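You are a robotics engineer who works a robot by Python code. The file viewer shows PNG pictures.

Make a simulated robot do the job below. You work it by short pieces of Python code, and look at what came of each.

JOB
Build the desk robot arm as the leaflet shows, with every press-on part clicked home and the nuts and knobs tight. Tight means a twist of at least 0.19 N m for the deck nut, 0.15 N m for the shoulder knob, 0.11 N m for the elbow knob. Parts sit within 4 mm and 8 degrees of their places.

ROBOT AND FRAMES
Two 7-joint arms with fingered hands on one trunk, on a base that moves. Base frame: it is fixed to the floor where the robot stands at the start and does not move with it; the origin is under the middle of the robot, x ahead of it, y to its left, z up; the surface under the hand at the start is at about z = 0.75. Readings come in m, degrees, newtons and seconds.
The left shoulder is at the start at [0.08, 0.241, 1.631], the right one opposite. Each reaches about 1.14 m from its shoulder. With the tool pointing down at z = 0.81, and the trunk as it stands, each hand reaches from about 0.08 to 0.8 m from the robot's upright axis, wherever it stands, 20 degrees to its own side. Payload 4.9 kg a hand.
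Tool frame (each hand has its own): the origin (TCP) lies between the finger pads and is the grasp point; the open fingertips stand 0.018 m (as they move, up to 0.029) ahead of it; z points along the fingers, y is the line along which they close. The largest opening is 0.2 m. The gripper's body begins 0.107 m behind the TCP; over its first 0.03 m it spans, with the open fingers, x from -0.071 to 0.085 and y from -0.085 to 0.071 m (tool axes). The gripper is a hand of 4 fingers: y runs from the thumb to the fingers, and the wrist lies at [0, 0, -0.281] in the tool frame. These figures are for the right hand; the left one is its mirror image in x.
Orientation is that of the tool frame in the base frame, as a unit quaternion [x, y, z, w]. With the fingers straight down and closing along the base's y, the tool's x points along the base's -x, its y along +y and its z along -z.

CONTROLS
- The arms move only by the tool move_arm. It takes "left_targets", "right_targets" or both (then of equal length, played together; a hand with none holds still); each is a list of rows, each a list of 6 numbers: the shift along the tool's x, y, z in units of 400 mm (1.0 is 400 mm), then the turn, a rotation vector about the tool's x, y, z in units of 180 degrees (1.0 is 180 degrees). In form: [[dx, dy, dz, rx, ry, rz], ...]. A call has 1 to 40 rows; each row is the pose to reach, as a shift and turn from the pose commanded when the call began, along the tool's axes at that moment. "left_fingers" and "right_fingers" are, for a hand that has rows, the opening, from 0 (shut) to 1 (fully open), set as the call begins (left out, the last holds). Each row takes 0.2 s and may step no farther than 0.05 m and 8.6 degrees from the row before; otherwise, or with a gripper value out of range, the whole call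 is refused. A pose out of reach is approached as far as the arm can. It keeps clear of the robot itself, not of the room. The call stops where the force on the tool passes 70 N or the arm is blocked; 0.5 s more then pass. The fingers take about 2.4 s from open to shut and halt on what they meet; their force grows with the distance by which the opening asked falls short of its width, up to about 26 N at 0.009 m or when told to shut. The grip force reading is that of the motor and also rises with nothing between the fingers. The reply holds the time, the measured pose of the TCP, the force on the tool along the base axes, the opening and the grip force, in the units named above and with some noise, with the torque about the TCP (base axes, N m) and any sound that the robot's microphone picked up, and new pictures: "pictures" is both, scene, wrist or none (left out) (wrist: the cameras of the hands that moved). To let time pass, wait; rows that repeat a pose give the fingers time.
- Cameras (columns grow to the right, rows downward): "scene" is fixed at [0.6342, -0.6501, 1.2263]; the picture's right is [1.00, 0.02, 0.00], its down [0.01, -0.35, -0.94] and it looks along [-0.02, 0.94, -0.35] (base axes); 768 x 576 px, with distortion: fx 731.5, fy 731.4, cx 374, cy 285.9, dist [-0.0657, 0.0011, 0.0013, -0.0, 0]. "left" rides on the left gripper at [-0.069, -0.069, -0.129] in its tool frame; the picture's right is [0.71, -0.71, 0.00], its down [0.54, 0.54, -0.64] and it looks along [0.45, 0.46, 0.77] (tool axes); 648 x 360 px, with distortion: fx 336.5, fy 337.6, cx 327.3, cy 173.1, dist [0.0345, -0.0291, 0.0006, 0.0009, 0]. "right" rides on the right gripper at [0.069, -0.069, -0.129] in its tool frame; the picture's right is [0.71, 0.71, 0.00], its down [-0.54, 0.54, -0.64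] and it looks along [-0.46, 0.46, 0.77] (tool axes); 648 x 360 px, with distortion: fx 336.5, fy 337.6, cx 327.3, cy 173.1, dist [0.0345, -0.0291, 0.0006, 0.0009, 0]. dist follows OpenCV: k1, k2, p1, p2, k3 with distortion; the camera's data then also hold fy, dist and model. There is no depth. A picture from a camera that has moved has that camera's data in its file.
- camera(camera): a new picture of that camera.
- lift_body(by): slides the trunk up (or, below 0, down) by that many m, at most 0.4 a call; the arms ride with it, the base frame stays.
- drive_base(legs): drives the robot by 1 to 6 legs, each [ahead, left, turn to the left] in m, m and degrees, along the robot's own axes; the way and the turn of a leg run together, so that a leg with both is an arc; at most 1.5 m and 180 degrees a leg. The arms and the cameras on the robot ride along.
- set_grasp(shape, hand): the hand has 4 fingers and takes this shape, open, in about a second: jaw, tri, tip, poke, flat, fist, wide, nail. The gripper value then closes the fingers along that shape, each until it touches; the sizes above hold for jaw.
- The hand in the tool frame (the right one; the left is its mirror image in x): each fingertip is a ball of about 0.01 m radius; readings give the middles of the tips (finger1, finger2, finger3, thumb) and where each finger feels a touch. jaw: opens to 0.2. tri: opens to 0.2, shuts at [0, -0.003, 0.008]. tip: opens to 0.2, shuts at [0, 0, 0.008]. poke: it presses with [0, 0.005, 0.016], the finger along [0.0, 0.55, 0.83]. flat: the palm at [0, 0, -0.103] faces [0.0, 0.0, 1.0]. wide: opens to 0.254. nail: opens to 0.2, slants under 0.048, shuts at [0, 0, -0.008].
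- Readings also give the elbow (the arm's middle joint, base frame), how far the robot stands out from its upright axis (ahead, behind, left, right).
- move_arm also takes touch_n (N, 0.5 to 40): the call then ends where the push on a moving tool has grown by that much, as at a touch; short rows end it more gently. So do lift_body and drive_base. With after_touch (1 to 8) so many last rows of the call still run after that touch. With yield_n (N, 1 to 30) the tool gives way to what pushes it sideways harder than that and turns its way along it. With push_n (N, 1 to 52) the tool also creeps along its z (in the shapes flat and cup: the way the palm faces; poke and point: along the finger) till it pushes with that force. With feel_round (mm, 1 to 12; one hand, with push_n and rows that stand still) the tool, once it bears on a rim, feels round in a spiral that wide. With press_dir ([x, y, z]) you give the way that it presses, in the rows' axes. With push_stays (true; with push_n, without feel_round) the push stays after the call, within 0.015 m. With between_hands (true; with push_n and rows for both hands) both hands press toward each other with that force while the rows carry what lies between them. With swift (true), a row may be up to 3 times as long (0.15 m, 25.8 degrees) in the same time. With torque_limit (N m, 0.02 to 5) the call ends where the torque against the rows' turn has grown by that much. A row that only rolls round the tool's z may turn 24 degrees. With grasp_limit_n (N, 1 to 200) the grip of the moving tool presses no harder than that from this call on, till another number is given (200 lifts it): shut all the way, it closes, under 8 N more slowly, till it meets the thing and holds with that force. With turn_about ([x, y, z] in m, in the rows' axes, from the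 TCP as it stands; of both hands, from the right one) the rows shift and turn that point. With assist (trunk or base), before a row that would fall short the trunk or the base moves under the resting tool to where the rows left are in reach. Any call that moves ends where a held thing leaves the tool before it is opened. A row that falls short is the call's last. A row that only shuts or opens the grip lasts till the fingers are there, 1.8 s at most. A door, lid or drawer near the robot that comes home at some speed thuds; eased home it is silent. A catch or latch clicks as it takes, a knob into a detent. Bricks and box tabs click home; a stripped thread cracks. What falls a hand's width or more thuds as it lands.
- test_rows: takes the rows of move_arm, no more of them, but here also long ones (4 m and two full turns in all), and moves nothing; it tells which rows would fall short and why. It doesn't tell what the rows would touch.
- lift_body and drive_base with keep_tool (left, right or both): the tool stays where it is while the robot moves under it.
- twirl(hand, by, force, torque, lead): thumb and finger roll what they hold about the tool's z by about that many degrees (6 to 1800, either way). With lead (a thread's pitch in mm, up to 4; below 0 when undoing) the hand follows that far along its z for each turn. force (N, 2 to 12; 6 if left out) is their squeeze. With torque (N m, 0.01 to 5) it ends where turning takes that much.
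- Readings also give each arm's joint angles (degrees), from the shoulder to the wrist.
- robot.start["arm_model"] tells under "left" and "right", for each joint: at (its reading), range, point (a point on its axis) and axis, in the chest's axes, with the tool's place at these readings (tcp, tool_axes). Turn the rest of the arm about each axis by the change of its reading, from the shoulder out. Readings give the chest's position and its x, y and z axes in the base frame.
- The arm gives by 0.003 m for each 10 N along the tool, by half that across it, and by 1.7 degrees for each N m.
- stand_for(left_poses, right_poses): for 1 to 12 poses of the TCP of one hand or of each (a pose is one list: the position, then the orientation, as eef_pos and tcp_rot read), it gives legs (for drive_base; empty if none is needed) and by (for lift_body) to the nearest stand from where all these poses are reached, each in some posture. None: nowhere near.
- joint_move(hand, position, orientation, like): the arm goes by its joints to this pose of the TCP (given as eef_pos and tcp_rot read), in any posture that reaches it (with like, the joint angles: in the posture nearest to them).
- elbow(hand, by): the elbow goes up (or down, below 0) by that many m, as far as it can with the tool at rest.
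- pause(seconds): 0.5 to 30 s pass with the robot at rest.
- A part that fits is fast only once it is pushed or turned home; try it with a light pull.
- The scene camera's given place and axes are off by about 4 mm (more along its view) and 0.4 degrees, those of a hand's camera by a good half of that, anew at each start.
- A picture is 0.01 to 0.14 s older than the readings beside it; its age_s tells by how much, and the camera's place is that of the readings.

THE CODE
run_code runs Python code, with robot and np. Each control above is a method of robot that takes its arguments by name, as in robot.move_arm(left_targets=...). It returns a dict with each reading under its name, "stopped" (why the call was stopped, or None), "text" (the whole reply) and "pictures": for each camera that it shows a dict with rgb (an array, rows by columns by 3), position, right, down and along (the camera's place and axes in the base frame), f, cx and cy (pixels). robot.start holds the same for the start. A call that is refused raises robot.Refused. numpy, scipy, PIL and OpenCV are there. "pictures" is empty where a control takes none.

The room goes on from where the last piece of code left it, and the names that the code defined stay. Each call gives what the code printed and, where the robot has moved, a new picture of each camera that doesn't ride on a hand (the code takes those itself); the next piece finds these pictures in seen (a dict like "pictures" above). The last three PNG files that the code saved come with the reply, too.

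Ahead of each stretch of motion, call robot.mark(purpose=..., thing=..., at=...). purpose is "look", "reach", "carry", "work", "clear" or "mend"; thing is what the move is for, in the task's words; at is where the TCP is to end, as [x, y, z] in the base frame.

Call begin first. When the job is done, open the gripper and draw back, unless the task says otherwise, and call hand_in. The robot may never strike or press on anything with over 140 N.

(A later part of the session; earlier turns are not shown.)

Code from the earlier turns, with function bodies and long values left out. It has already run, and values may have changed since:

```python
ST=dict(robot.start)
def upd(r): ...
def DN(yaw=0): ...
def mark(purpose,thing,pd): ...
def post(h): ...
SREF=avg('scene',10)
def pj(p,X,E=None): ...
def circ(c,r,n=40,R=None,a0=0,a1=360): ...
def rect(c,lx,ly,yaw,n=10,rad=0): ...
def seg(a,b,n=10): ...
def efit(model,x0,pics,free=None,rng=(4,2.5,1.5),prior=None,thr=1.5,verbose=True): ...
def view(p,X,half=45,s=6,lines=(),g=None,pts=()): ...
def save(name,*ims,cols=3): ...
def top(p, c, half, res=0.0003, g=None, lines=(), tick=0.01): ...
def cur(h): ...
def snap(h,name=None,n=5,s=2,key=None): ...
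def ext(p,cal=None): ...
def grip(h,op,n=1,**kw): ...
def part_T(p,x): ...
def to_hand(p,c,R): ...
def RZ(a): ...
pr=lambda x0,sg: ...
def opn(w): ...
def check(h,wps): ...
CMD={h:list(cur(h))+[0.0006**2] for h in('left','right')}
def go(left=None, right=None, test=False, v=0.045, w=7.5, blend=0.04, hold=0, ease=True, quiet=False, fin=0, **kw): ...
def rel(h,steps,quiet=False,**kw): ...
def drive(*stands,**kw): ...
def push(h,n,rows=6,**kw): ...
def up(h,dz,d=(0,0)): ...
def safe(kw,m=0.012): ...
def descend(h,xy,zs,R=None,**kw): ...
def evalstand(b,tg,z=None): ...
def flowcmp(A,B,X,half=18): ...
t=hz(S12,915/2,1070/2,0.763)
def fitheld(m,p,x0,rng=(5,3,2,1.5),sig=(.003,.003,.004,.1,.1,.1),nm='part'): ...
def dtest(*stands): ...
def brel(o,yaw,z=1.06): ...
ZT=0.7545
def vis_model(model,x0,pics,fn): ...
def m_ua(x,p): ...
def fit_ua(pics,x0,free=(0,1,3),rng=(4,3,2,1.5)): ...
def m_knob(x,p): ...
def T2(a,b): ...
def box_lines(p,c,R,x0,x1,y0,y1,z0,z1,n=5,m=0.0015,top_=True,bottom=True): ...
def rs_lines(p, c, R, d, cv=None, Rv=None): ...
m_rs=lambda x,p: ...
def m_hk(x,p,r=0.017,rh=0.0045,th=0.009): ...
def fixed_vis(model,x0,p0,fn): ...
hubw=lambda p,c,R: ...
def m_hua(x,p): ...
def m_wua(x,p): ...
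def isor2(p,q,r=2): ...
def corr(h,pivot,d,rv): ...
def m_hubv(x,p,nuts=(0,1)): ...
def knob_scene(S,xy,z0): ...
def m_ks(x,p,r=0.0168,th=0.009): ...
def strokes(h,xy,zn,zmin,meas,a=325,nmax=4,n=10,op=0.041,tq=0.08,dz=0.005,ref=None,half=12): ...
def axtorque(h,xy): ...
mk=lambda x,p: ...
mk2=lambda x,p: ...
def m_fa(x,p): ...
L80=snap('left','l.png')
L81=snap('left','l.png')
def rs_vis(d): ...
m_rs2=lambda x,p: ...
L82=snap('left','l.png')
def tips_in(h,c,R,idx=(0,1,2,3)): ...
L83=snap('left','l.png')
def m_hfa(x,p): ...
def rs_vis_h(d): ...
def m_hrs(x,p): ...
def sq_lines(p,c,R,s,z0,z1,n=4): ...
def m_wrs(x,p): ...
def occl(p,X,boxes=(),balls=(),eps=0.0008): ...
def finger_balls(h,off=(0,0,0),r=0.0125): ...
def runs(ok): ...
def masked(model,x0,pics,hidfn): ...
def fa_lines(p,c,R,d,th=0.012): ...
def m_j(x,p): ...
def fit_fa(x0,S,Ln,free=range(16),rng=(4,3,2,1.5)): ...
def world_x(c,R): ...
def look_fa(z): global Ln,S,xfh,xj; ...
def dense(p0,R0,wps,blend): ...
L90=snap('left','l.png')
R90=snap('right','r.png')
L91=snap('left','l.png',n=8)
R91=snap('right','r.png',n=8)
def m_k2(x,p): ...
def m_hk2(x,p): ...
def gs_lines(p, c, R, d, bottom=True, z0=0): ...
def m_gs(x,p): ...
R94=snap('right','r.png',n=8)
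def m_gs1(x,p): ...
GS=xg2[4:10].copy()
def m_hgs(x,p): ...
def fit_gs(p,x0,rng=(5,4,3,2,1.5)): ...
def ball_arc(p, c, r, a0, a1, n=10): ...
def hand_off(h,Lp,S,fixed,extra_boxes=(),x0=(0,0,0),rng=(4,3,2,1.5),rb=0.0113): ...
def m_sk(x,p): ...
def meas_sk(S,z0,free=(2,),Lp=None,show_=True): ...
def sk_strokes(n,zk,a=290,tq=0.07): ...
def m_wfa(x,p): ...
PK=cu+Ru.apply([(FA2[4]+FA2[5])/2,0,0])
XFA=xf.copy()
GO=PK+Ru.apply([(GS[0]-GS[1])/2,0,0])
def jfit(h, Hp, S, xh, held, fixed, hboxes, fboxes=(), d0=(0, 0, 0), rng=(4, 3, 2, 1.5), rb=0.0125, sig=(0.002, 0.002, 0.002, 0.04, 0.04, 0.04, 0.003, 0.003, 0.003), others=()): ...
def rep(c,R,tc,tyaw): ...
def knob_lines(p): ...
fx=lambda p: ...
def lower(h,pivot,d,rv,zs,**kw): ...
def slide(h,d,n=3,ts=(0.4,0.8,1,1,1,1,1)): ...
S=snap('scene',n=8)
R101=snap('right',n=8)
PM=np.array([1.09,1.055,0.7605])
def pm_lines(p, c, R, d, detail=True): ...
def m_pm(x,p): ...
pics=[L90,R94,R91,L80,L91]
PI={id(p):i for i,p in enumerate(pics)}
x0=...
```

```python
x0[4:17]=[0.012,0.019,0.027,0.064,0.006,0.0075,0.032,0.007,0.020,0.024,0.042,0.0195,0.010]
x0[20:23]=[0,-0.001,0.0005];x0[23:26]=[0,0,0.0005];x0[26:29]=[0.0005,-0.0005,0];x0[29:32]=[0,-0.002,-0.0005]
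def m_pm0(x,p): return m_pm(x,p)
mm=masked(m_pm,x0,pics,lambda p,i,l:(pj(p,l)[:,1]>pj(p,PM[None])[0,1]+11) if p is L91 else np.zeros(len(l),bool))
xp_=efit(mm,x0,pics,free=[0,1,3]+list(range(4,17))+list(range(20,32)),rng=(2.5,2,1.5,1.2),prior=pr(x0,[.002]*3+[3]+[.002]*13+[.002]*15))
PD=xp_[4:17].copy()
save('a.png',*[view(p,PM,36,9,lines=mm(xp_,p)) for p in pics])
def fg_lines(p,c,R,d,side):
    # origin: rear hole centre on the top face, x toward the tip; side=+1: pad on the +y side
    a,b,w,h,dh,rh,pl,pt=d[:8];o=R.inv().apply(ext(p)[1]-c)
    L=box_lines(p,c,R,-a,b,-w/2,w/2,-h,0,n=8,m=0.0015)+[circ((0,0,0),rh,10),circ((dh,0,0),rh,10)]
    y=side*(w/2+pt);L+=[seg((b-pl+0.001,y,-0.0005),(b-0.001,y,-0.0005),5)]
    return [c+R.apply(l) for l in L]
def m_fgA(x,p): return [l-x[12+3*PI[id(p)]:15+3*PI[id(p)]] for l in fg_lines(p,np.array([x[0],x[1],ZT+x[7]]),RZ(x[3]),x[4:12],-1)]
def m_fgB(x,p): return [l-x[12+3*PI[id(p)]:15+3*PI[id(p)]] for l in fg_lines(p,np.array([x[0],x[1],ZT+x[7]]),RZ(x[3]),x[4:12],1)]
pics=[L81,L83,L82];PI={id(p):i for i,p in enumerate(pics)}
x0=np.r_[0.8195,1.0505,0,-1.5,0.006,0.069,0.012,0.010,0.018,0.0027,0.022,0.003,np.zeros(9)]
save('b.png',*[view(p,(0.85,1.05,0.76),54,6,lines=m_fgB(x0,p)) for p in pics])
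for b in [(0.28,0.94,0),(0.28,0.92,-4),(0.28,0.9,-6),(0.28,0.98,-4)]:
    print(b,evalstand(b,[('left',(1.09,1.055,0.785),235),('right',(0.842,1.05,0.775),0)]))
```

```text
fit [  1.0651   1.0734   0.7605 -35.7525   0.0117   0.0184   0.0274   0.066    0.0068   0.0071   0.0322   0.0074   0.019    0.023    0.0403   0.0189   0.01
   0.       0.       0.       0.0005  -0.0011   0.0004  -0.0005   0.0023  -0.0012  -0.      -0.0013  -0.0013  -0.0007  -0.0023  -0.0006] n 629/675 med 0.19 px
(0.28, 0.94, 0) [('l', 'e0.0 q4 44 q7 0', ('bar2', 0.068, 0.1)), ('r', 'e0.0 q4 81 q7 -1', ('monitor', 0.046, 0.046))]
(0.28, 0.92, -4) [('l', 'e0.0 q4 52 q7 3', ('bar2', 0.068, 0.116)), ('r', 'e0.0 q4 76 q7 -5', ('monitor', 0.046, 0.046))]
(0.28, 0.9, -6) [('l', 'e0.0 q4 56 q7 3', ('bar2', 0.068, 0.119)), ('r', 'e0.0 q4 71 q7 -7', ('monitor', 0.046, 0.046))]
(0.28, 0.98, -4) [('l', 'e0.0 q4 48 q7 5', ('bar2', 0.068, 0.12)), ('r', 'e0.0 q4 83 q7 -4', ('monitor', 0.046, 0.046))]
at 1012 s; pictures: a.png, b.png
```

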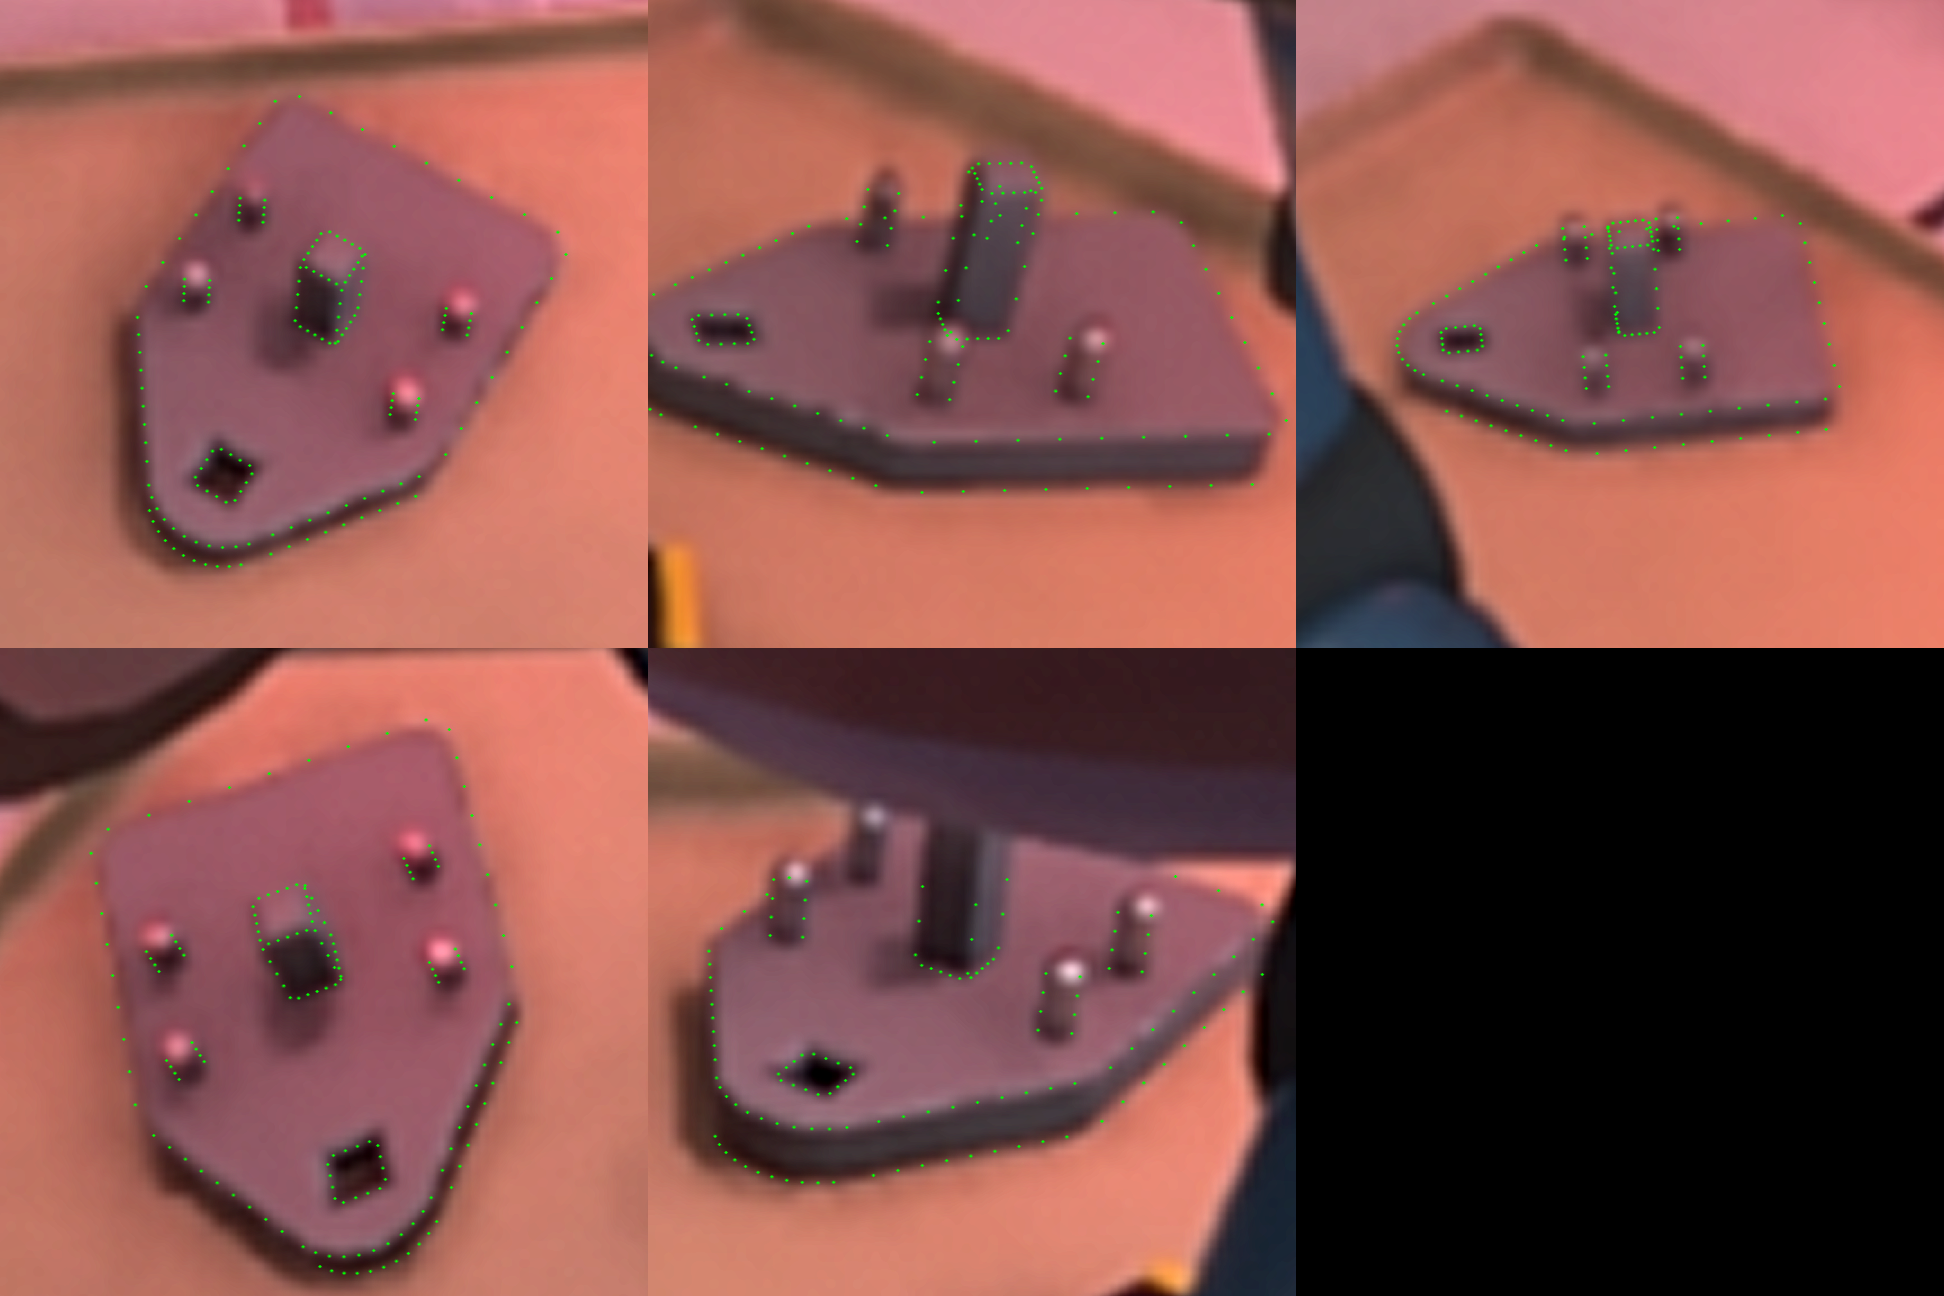

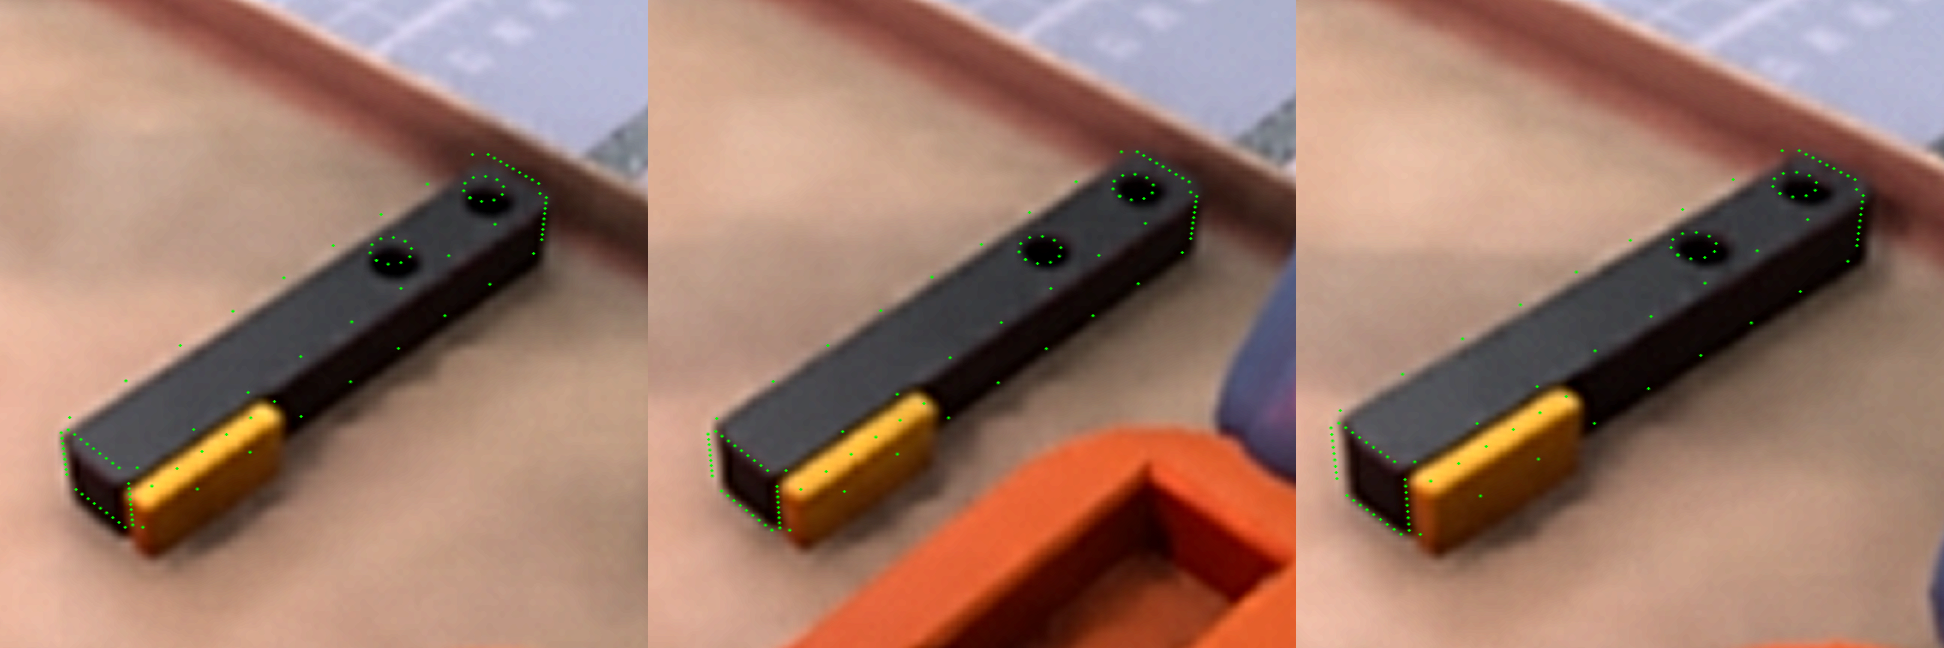

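```python
pR=brel((0.62,-0.10),-10,1.09)
kw=dict(right=[up('right',0.08),pR])
safe(kw);r=go(**kw,right_fingers=opn(0.036))
S=snap('scene',n=10)
def m_wgs(x,p):
    c=np.array(x[:3]);R=RZ(x[3]);return gs_lines(p,c,R,GS,bottom=False,z0=0.0105)
xw=efit(m_wgs,[GO[0],GO[1],0.901,XFA[5]],[S],free=[0,2],rng=(2,1.5))
save('a.png',view(S,PK+[0.01,0,0.01],54,7,lines=m_wgs(xw,S)))
TS3=(0.275,0.93,-4);print(dtest(TS3))
```

```text
check right ('plant', 0.285) monitor 1.03 ikerr 0.00 q [  34  106 -111  111   98  -65  -24]
8 every row is in reach
R t1014.0 [ 0.6375 -0.5744  1.09  ] yaw -10.0 tilt 0.2 F [0.8 0.5 0. ] M [-0.03 -0.    0.05] op 0.0375 g 0.1  sw 117 q7 -23
   err [[-0.8, -1.7, 0.0]]
fit [   0.4867   -0.4985    0.9009 -178.8852] n 61/62 med 0.26 px
('ferns', 0.099, 0.119, 'right', np.float64(0.83))
at 1014 s; pictures: scene, a.png
```

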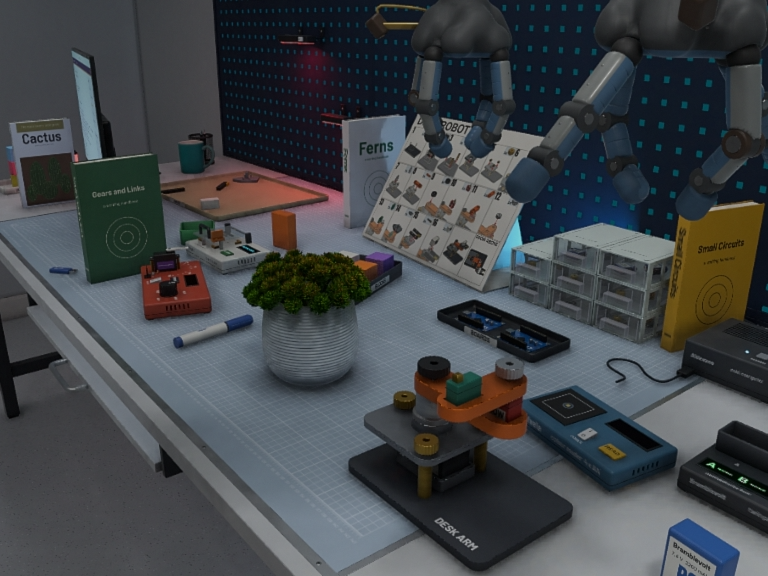

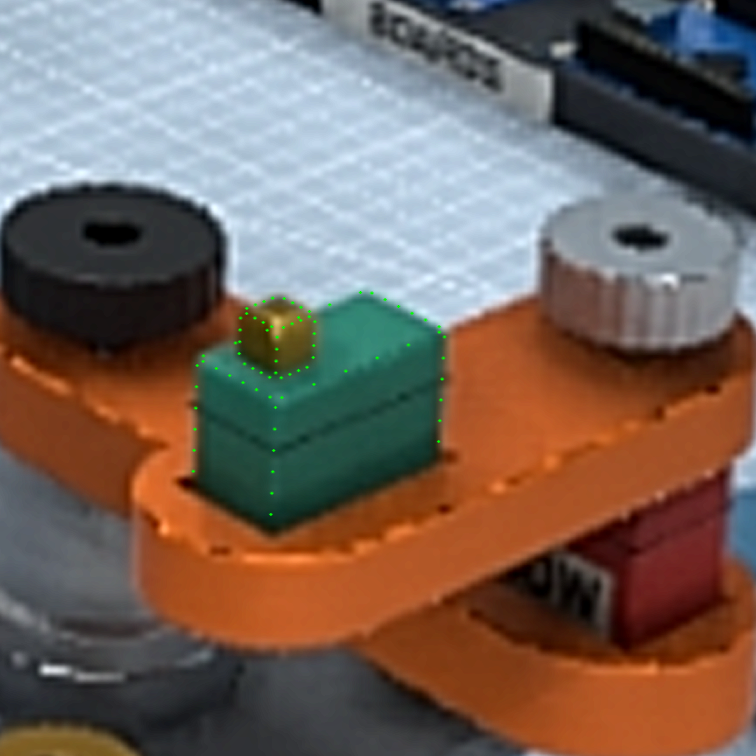

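```python
XW=xw.copy()
POST=xp_[:3]+RZ(xp_[3]).apply([PD[6],0,0]);print(POST)
mark('reach','palm plate',[POST[0],POST[1],0.783])
r=drive(TS3)
upd(robot.set_grasp(shape='tip',hand='left'))
L100=snap('left','l.png');R102=snap('right','r.png')
print(post('left'),post('right'))
yl=xp_[3]+270
kw=dict(left=[(np.array([1.04,1.09,0.95]),DN(yl-5)),(np.r_[POST[:2],0.835],DN(yl))])
print(check('left',kw['left']));go(test=True,left=kw['left']+[(np.r_[POST[:2],0.78],DN(yl))])
```

```text
[1.0913 1.0546 0.7605]
drive clearance ('ferns', 0.102, 0.144)
L t1020.9 [0.9371 1.2002 1.0701] yaw -158.4 tilt 0.1 F [-0.3  0.3  0. ] M [-0.04  0.   -0.01] op 0.0415 g 0.2  sw 122 q7 -13
R t1020.9 [0.8864 0.7995 1.0897] yaw 2.0 tilt 0.2 F [ 0.2 -0.   0.6] M [ 0.01  0.   -0.01] op 0.0375 g 0.1  sw 117 q7 -23
base [ 0.278  0.945 -3.845] z 1.4335
(np.float64(122.5), ('monitor', 0.1, 0.1)) (np.float64(116.7), ('monitor', 0.113, 0.113))
 check left ('bar2', 0.045) monitor 0.143 ikerr 0.00 q [  17   83 -129   58  106  -53    6]
0.045
11 every row is in reach
at 1022 s; pictures: scene, l.png, r.png
```

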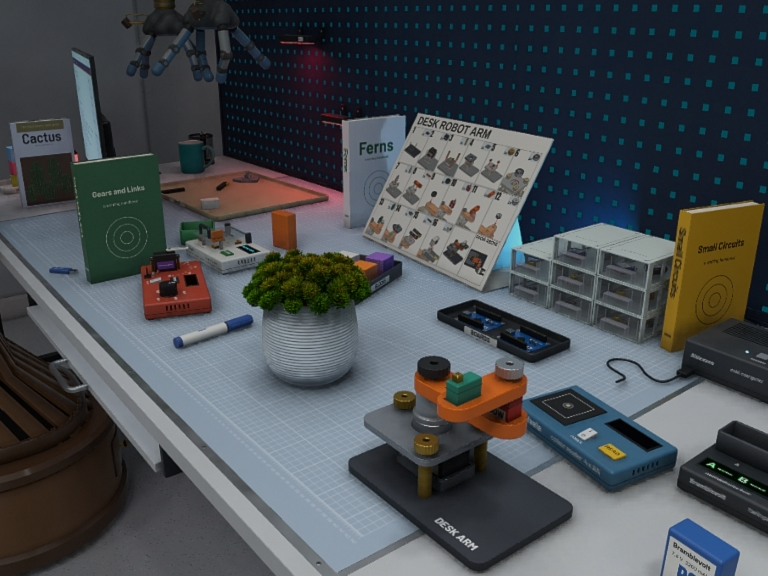

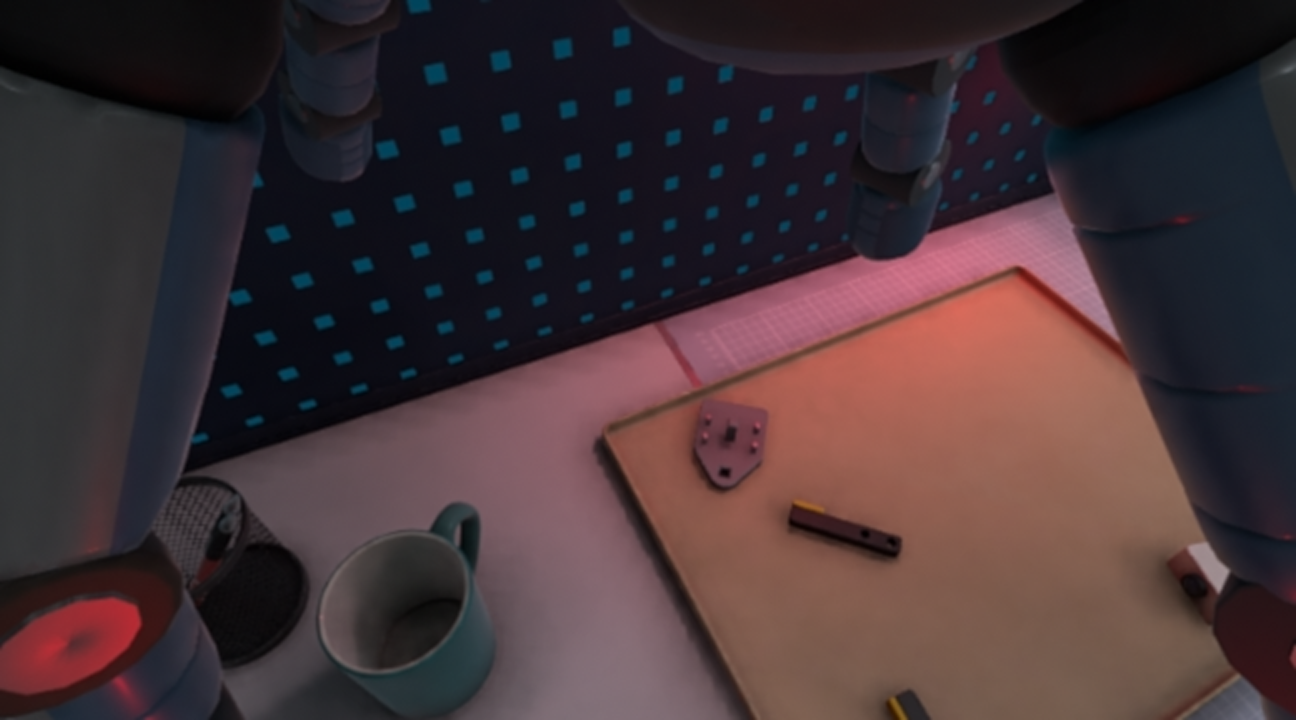

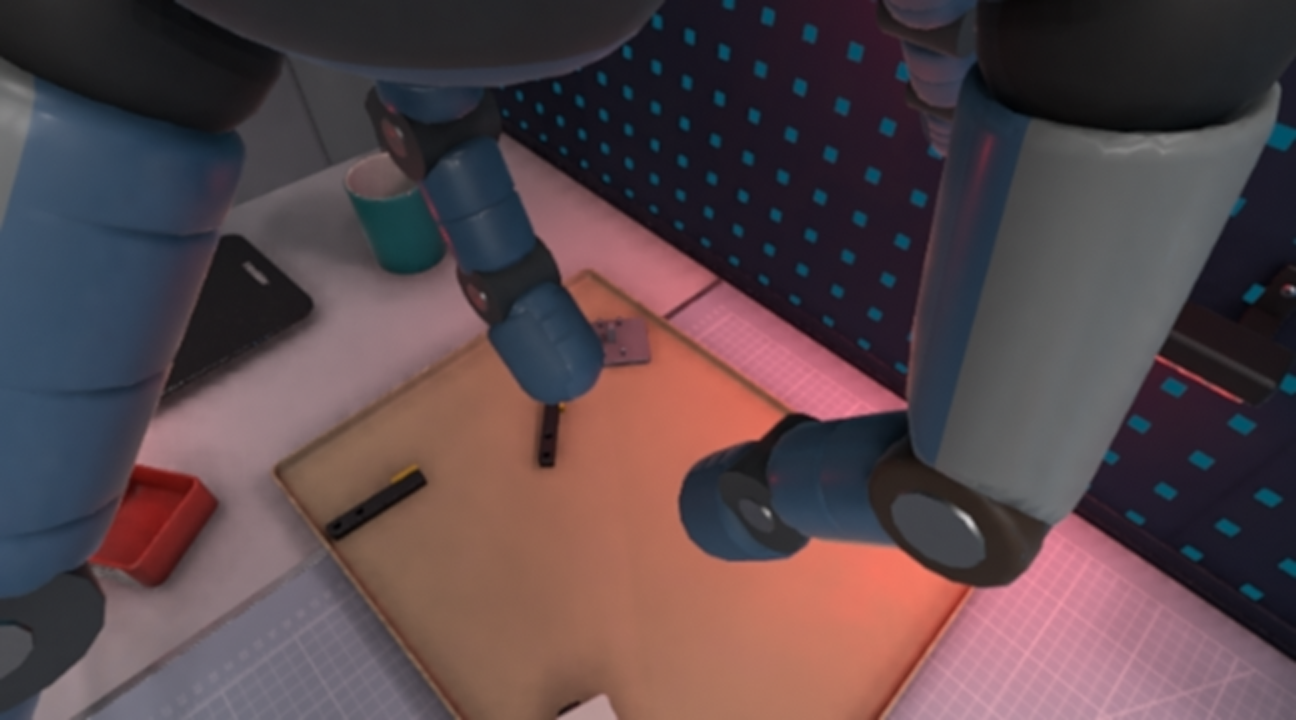

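```python
safe(kw);r=go(**kw,left_fingers=opn(0.03),fin=1)
L101=snap('left','l.png',n=8);R103=snap('right',n=8)
def m_pm1(x,p): return pm_lines(p,np.array(x[:3]),RZ(x[3]),x[4:17])
def fit_pm(p,x0,free,h='left',rng=(4,3,2,1.5)):
    fb=finger_balls(h);c=np.array(x0[:3]);R=RZ(x0[3]);bx=[(c,R,(PD[6]-.0035,-.0035,0),(PD[6]+.0035,.0035,PD[8]))]
    m=masked(m_pm1,x0,[p],lambda p,i,l:occl(p,l,bx,fb,eps=0.003));return efit(m,x0,[p],free=free,rng=rng,prior=pr(x0,[.004]*3+[3]+[.0007]*13)),m
xq,m=fit_pm(L101,xp_[:17],[0,1,3]);xq,m=fit_pm(L101,xq,[0,1,3]+list(range(4,17)),rng=(2,1.5))
POST=xq[:3]+RZ(xq[3]).apply([xq[10],0,0]);print(POST,cur('left')[0],ST['left_fingertips'])
save('a.png',view(L101,POST,80,5,lines=m(xq,L101)))
```

```text
check left ('bar2', 0.045) monitor 0.143 ikerr 0.00 q [  17   83 -129   58  106  -53    6]
10 every row is in reach
L t1024.8 [1.0896 1.0538 0.835 ] yaw -126.0 tilt 0.3 F [ 0.2 -0.3 -0.9] M [-0.01  0.07  0.  ] op 0.033 g 1.9  sw 117 q7 8
   err [[-1.6, -0.7, -0.0]]
Traceback (most recent call last):
  File "code27", line 57, in efit
    sc=np.where(np.abs(x[free])>3,1,0.001);s_=least_squares(f,x[free],loss='cauchy',f_scale=0.35,x_scale='jac');x[free]=s_.x
                                              ~~~~~~~~~~~~~^^^^^^^^^^^^^^^^^^^^^^^^^^^^^^^^^^^^^^^^^^^^^^^^^^^^
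  File "code27", line 55, in f
    r=[((pts(z,p,E)[0]-d[0])*d[1]).sum(1)*d[2] for p,E,d in zip(pics,Es,D)]
         ~~~^^^^^^^
  File "code27", line 38, in pts
    Ls=model(x,p)
  File "code285", line 28, in m
    L=model(x,p);return [L[i][run] for i,run in keep[id(p)]]
                         ~~~~^^^^^
IndexError: index 9 is out of bounds for axis 0 with size 9
at 1025 s; pictures: scene, l.png
```

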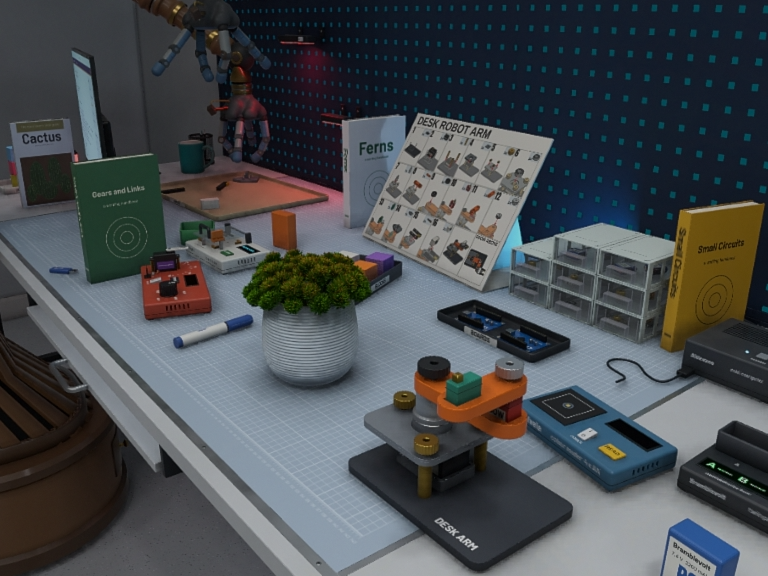

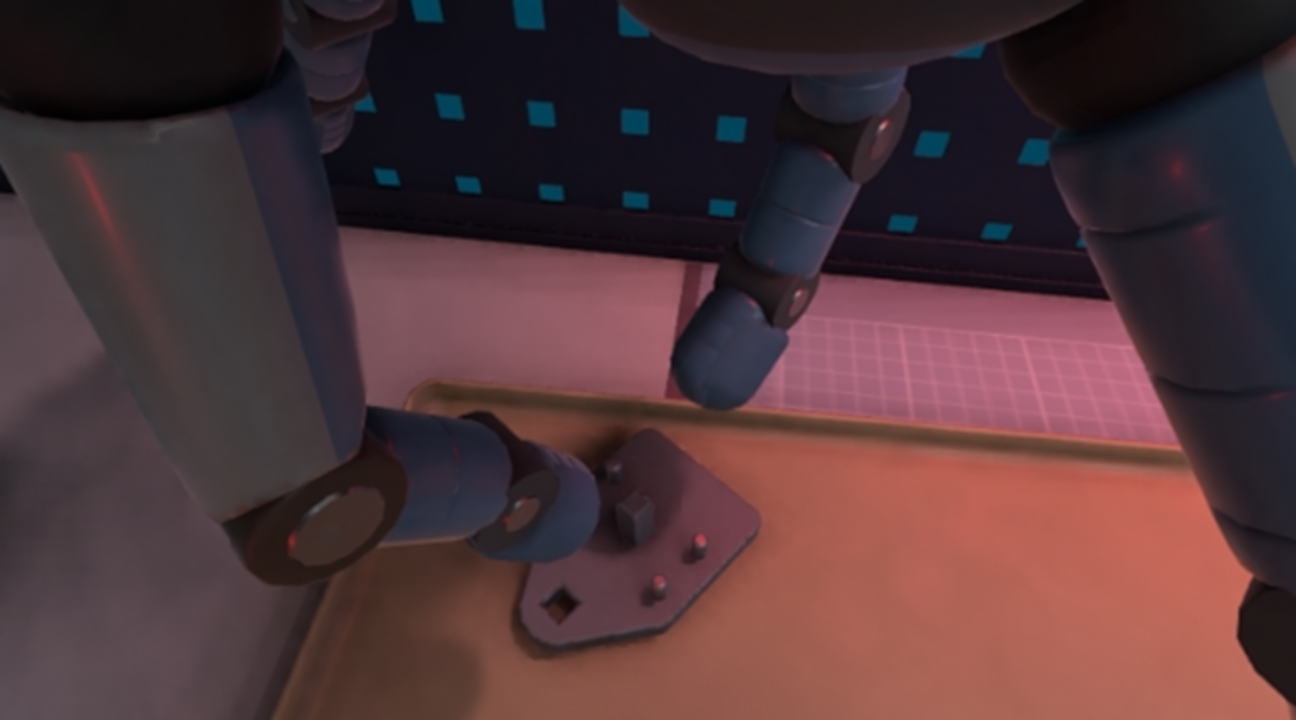

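```python
VIS={}
def pm_lines(p,c,R,d,detail=True):
    rn,xs_,hw,xe,th,s,xp,sp,hp,x1,x2,yp,hpin=d[:13]
    o=VIS.setdefault((id(p),p.get('t'),'pm'),R.inv().apply(ext(p)[1]-c))
    a=np.arctan2(hw,xs_)+np.arccos(rn/np.hypot(hw,xs_));tp=np.array([rn*np.cos(a),rn*np.sin(a)]);L=[]
    def sg(A,B,z,m=0.003,n=8):
        A,B=np.array(A),np.array(B);u=(B-A)/np.linalg.norm(B-A)*m;return seg((*(A+u),z),(*(B-u),z),n)
    E=[((tp[0],tp[1]),(xs_,hw)),((xs_,hw),(xe,hw)),((xe,hw),(xe,-hw)),((xe,-hw),(xs_,-hw)),((xs_,-hw),(tp[0],-tp[1]))]
    NN=[(-.6,.8),(0,1),(1,0),(0,-1),(-.6,-.8)];OO=[0.012,0.027,0.065,0.027,0.012]
    for (A,B),n_,o_ in zip(E,NN,OO):
        L.append(sg(A,B,0))
        if np.array(n_)@o[:2]-o_>0.25*o[2]: L.append(sg(A,B,-th))
    L.append(circ((0,0,0),rn,10,a0=130,a1=230))
    if o[0]<-0.3*o[2]: L.append(circ((0,0,-th),rn,10,a0=135,a1=225))
    L+=rect((0,0,0),s,s,0,3,0.001);L=[c+R.apply(l) for l in L]
    if detail:
        L+=sq_lines(p,c+R.apply([xp,0,0]),R,sp,0,hp,n=4)
        for x_ in(x1,x2):
            for y_ in(-yp,yp):
                q=c+R.apply([x_,y_,0]);u=np.cross(R.apply([0,0,1]),ext(p)[1]-q);u/=np.linalg.norm(u)
                L+=[seg(q+sg_*u*0.002+R.apply([0,0,0.001]),q+sg_*u*0.002+R.apply([0,0,hpin-0.002]),3) for sg_ in(-1,1)]
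    return L
def fit_pm(p,x0,free,h='left',rng=(4,3,2,1.5)):
    fb=finger_balls(h);c=np.array(x0[:3]);R=RZ(x0[3]);bx=[(c,R,(PD[6]-.0035,-.0035,0),(PD[6]+.0035,.0035,PD[8]))]
    m=masked(m_pm1,x0,[p],lambda p,i,l:occl(p,l,bx,fb,eps=0.003));return efit(m,x0,[p],free=free,rng=rng,prior=pr(x0,[.004]*3+[3]+[.0007]*13)),m
xq,m=fit_pm(L101,xp_[:17],[0,1,3]);xq,m=fit_pm(L101,xq,[0,1,3]+list(range(4,17)),rng=(2,1.5))
POST=xq[:3]+RZ(xq[3]).apply([xq[10],0,0]);print(POST,cur('left')[0],ST['left_fingertips'])
save('a.png',view(L101,POST,80,5,lines=m(xq,L101)))
```

```text
fit [  1.066    1.0748   0.7605 -35.4025   0.0117   0.0184   0.0274   0.066    0.0068   0.0071   0.0322   0.0074   0.019    0.023    0.0403   0.0189   0.01  ] n 107/113 med 0.35 px
fit [  1.0659   1.0749   0.7605 -35.5066   0.0118   0.0182   0.0272   0.0668   0.0073   0.0078   0.0323   0.0073   0.0192   0.0239   0.0405   0.0192   0.01  ] n 109/111 med 0.16 px
[1.0923 1.0562 0.7605] [1.0896 1.0538 0.835 ] [[-0.1452, -0.0004, -0.0125], [0.0, 0.0245, 0.0079], [0.1464, 0.0002, -0.0129], [-0.0002, -0.0272, 0.0084]]
at 1025 s; pictures: a.png
```

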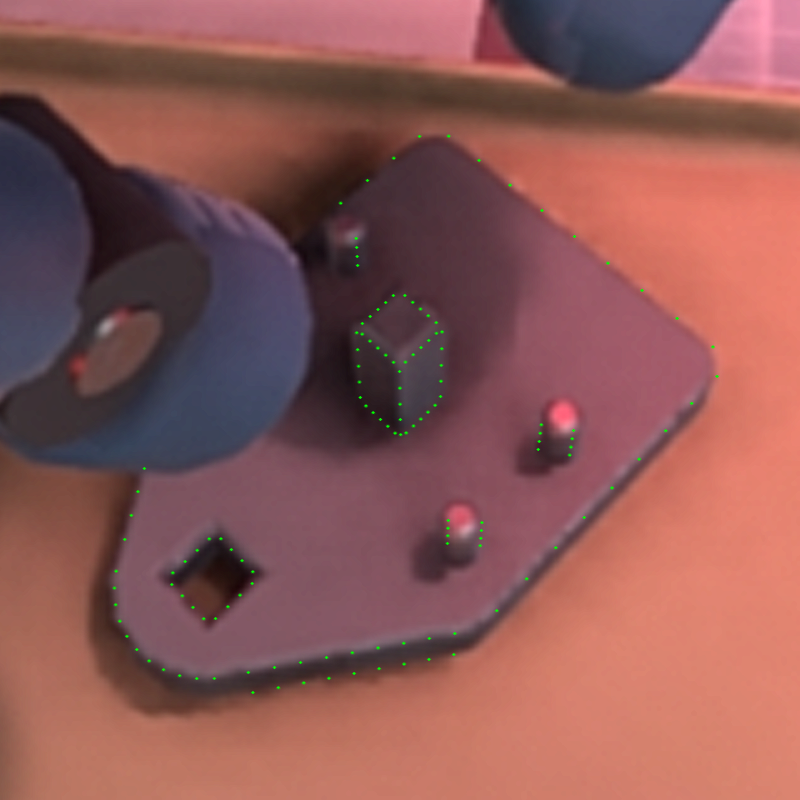

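```python
PD=xq[4:17].copy();PD[4]=0.0063
p=CMD['left'][0];d=POST[:2]-cur('left')[0][:2];print(d,p-cur('left')[0])
r=descend('left',p[:2]+0.75*d,[0.826,0.814,0.803,0.795,0.789,0.785,0.783,0.783],R=DN(xq[3]+270),touch_n=3,left_fingers=opn(0.022))
L102=snap('left',n=8);xq[4:17]=PD
xq2,m=fit_pm(L102,xq,[0,1,3]);xq2,m=fit_pm(L102,xq2,[0,1,2,3],rng=(2,1.5))
POST=xq2[:3]+RZ(xq2[3]).apply([PD[6],0,0]);print(POST,tips_in('left',POST,RZ(xq2[3])))
save('a.png',view(L102,POST,100,4,lines=m(xq2,L102)))
```

```text
[0.0026 0.0023] [0.0006 0.0003 0.    ]
STOPPED: stopped in row 8 (left hand): the force on the tool changed by as much as was asked; the commanded pose now lies on the row's line, as far along as the tool got
L t1027.8 [1.0936 1.0548 0.7823] yaw -126.0 tilt 0.3 F [-0.9  0.1  1.4] M [0.02 0.02 0.  ] op 0.0219 g 0.0 touch - (1.8,18.0,18.5) - - sw 117 q7 3
fit [  1.0654   1.0742   0.7605 -35.5579   0.0118   0.0182   0.0272   0.0668   0.0063   0.0078   0.0323   0.0073   0.0192   0.0239   0.0405   0.0192   0.01  ] n 91/105 med 0.29 px
fit [  1.0656   1.0743   0.7598 -35.5139   0.0118   0.0182   0.0272   0.0668   0.0063   0.0078   0.0323   0.0073   0.0192   0.0239   0.0405   0.0192   0.01  ] n 91/106 med 0.29 px
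[1.0919 1.0555 0.7598] [[   0.2 -144.8   35.5]
 [  22.3    0.2   14. ]
 [   3.2  146.8   34.9]
 [ -20.3    0.4   14.6]]
at 1028 s; pictures: scene, a.png
```

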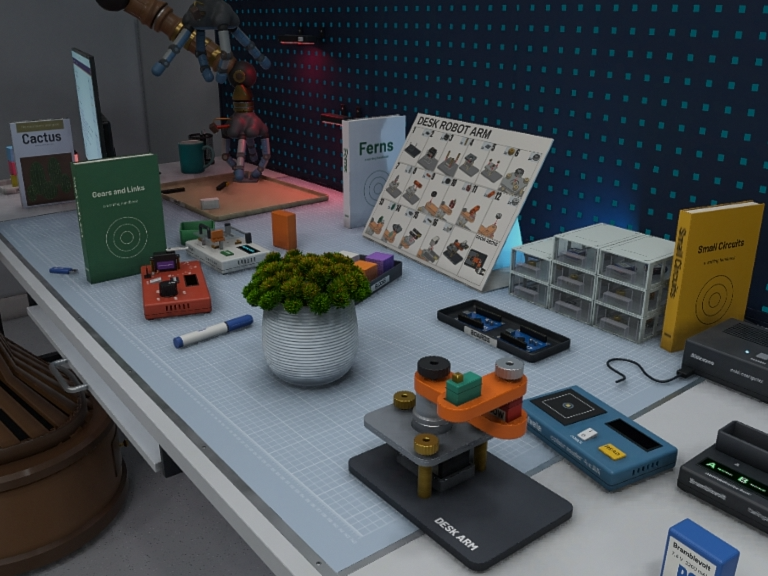

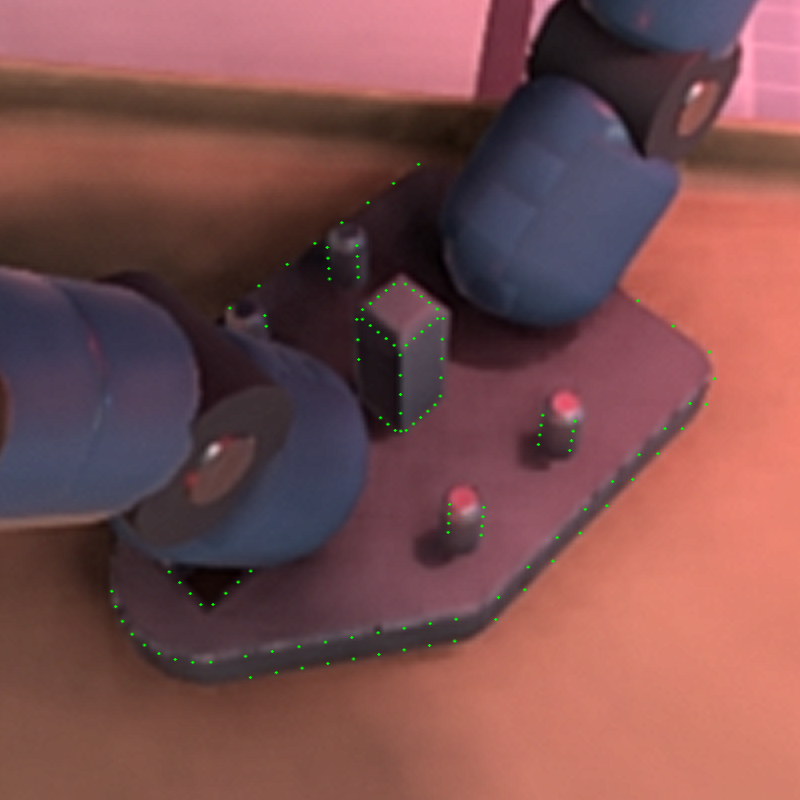

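```python
u=RZ(xq2[3]).apply([1,0,0])
r=rel('left',[np.r_[-0.0007*u[:2],0.0035]])
r=grip('left',0.0,grasp_limit_n=14);print(ST['left_fingertips'])
L103=snap('left',n=6)
save('a.png',view(L103,POST,100,4))
```

```text
L t1029.3 [1.0926 1.0542 0.787 ] yaw -126.1 tilt 0.2 F [-0.1 -0.4  0.2] M [-0.01  0.02 -0.02] op 0.0229 g 0.1  sw 116 q7 4
L t1030.8 [1.092  1.054  0.7869] yaw -126.1 tilt 0.2 F [ 0.1 -0.1  0.1] M [-0.01 -0.    0.01] op 0.0048 g 14.4 touch - (0.0,3.9,8.2) - (-0.6,-4.1,7.5) sw 117 q7 4
[[-0.1352, -0.0001, -0.0043], [-0.0002, 0.0113, 0.0075], [0.1347, -0.0003, -0.0047], [0.0008, -0.011, 0.0072]]
at 1031 s; pictures: scene, a.png
```

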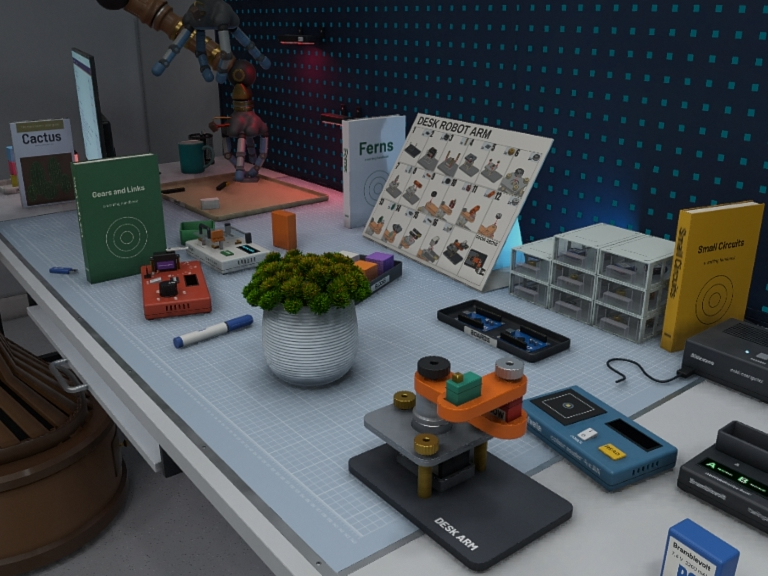

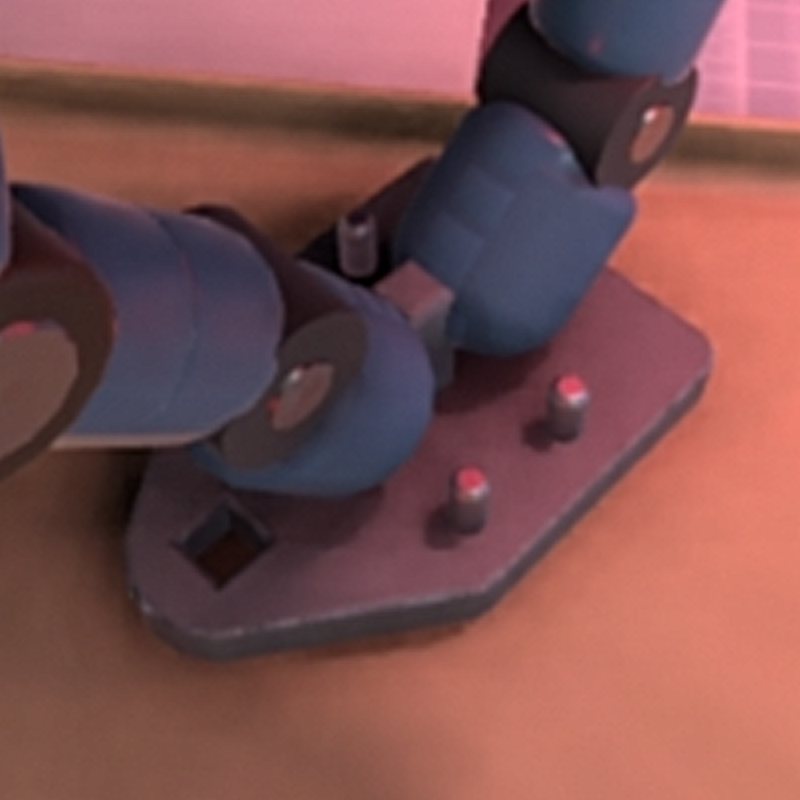

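```python
mark('carry','palm plate',brel((0.66,0.36),200,1.07)[0])
r=rel('left',[(0,0,z) for z in(0.005,0.012,0.022,0.035)])
L104=snap('left',n=8);R104=snap('right',n=8)
def m_hpm(x,p):
    c,R=part_T(p,x);return pm_lines(p,c,R,PD)
def fit_hpm(p,x0,rng=(5,4,3,2,1.5)):
    fb=finger_balls('left',r=0.0125)
    for it in range(2):
        c,R=part_T(p,x0);bx=[(c,R,(PD[6]-.0035,-.0035,0),(PD[6]+.0035,.0035,PD[8]))]
        m=masked(m_hpm,x0,[p],lambda p,i,l:occl(p,l,bx,fb,eps=0.003));x0=fitheld(m,p,x0,rng=rng if it==0 else (2,1.5),nm='palm')
    return x0,m
xph,m=fit_hpm(L104,to_hand(L103,xq2[:3]+[0,0,0.001],RZ(xq2[3])));c,R=part_T(L104,xph)
save('a.png',view(L104,c+R.apply([0.03,0,0]),100,4,lines=m(xph,L104)),view(R104,c+R.apply([0.03,0,0]),50,8))
```

```text
L t1032.0 [1.0902 1.0546 0.8222] yaw -126.0 tilt 0.2 F [-0.4 -0.5  0.5] M [-0.02  0.01 -0.01] op 0.0048 g 14.2 touch - (0.0,4.0,8.3) - (0.1,-4.2,7.0) sw 116 q7 7
palm [1.0643 1.0737 0.7993] axis [ 2.2 -0.6] yaw -35.1 in hand [  0.3 -32.1  23.1]
palm [1.0642 1.0736 0.7996] axis [2.2 0.1] yaw -35.2 in hand [  0.1 -32.1  22.8]
at 1032 s; pictures: scene, a.png
```

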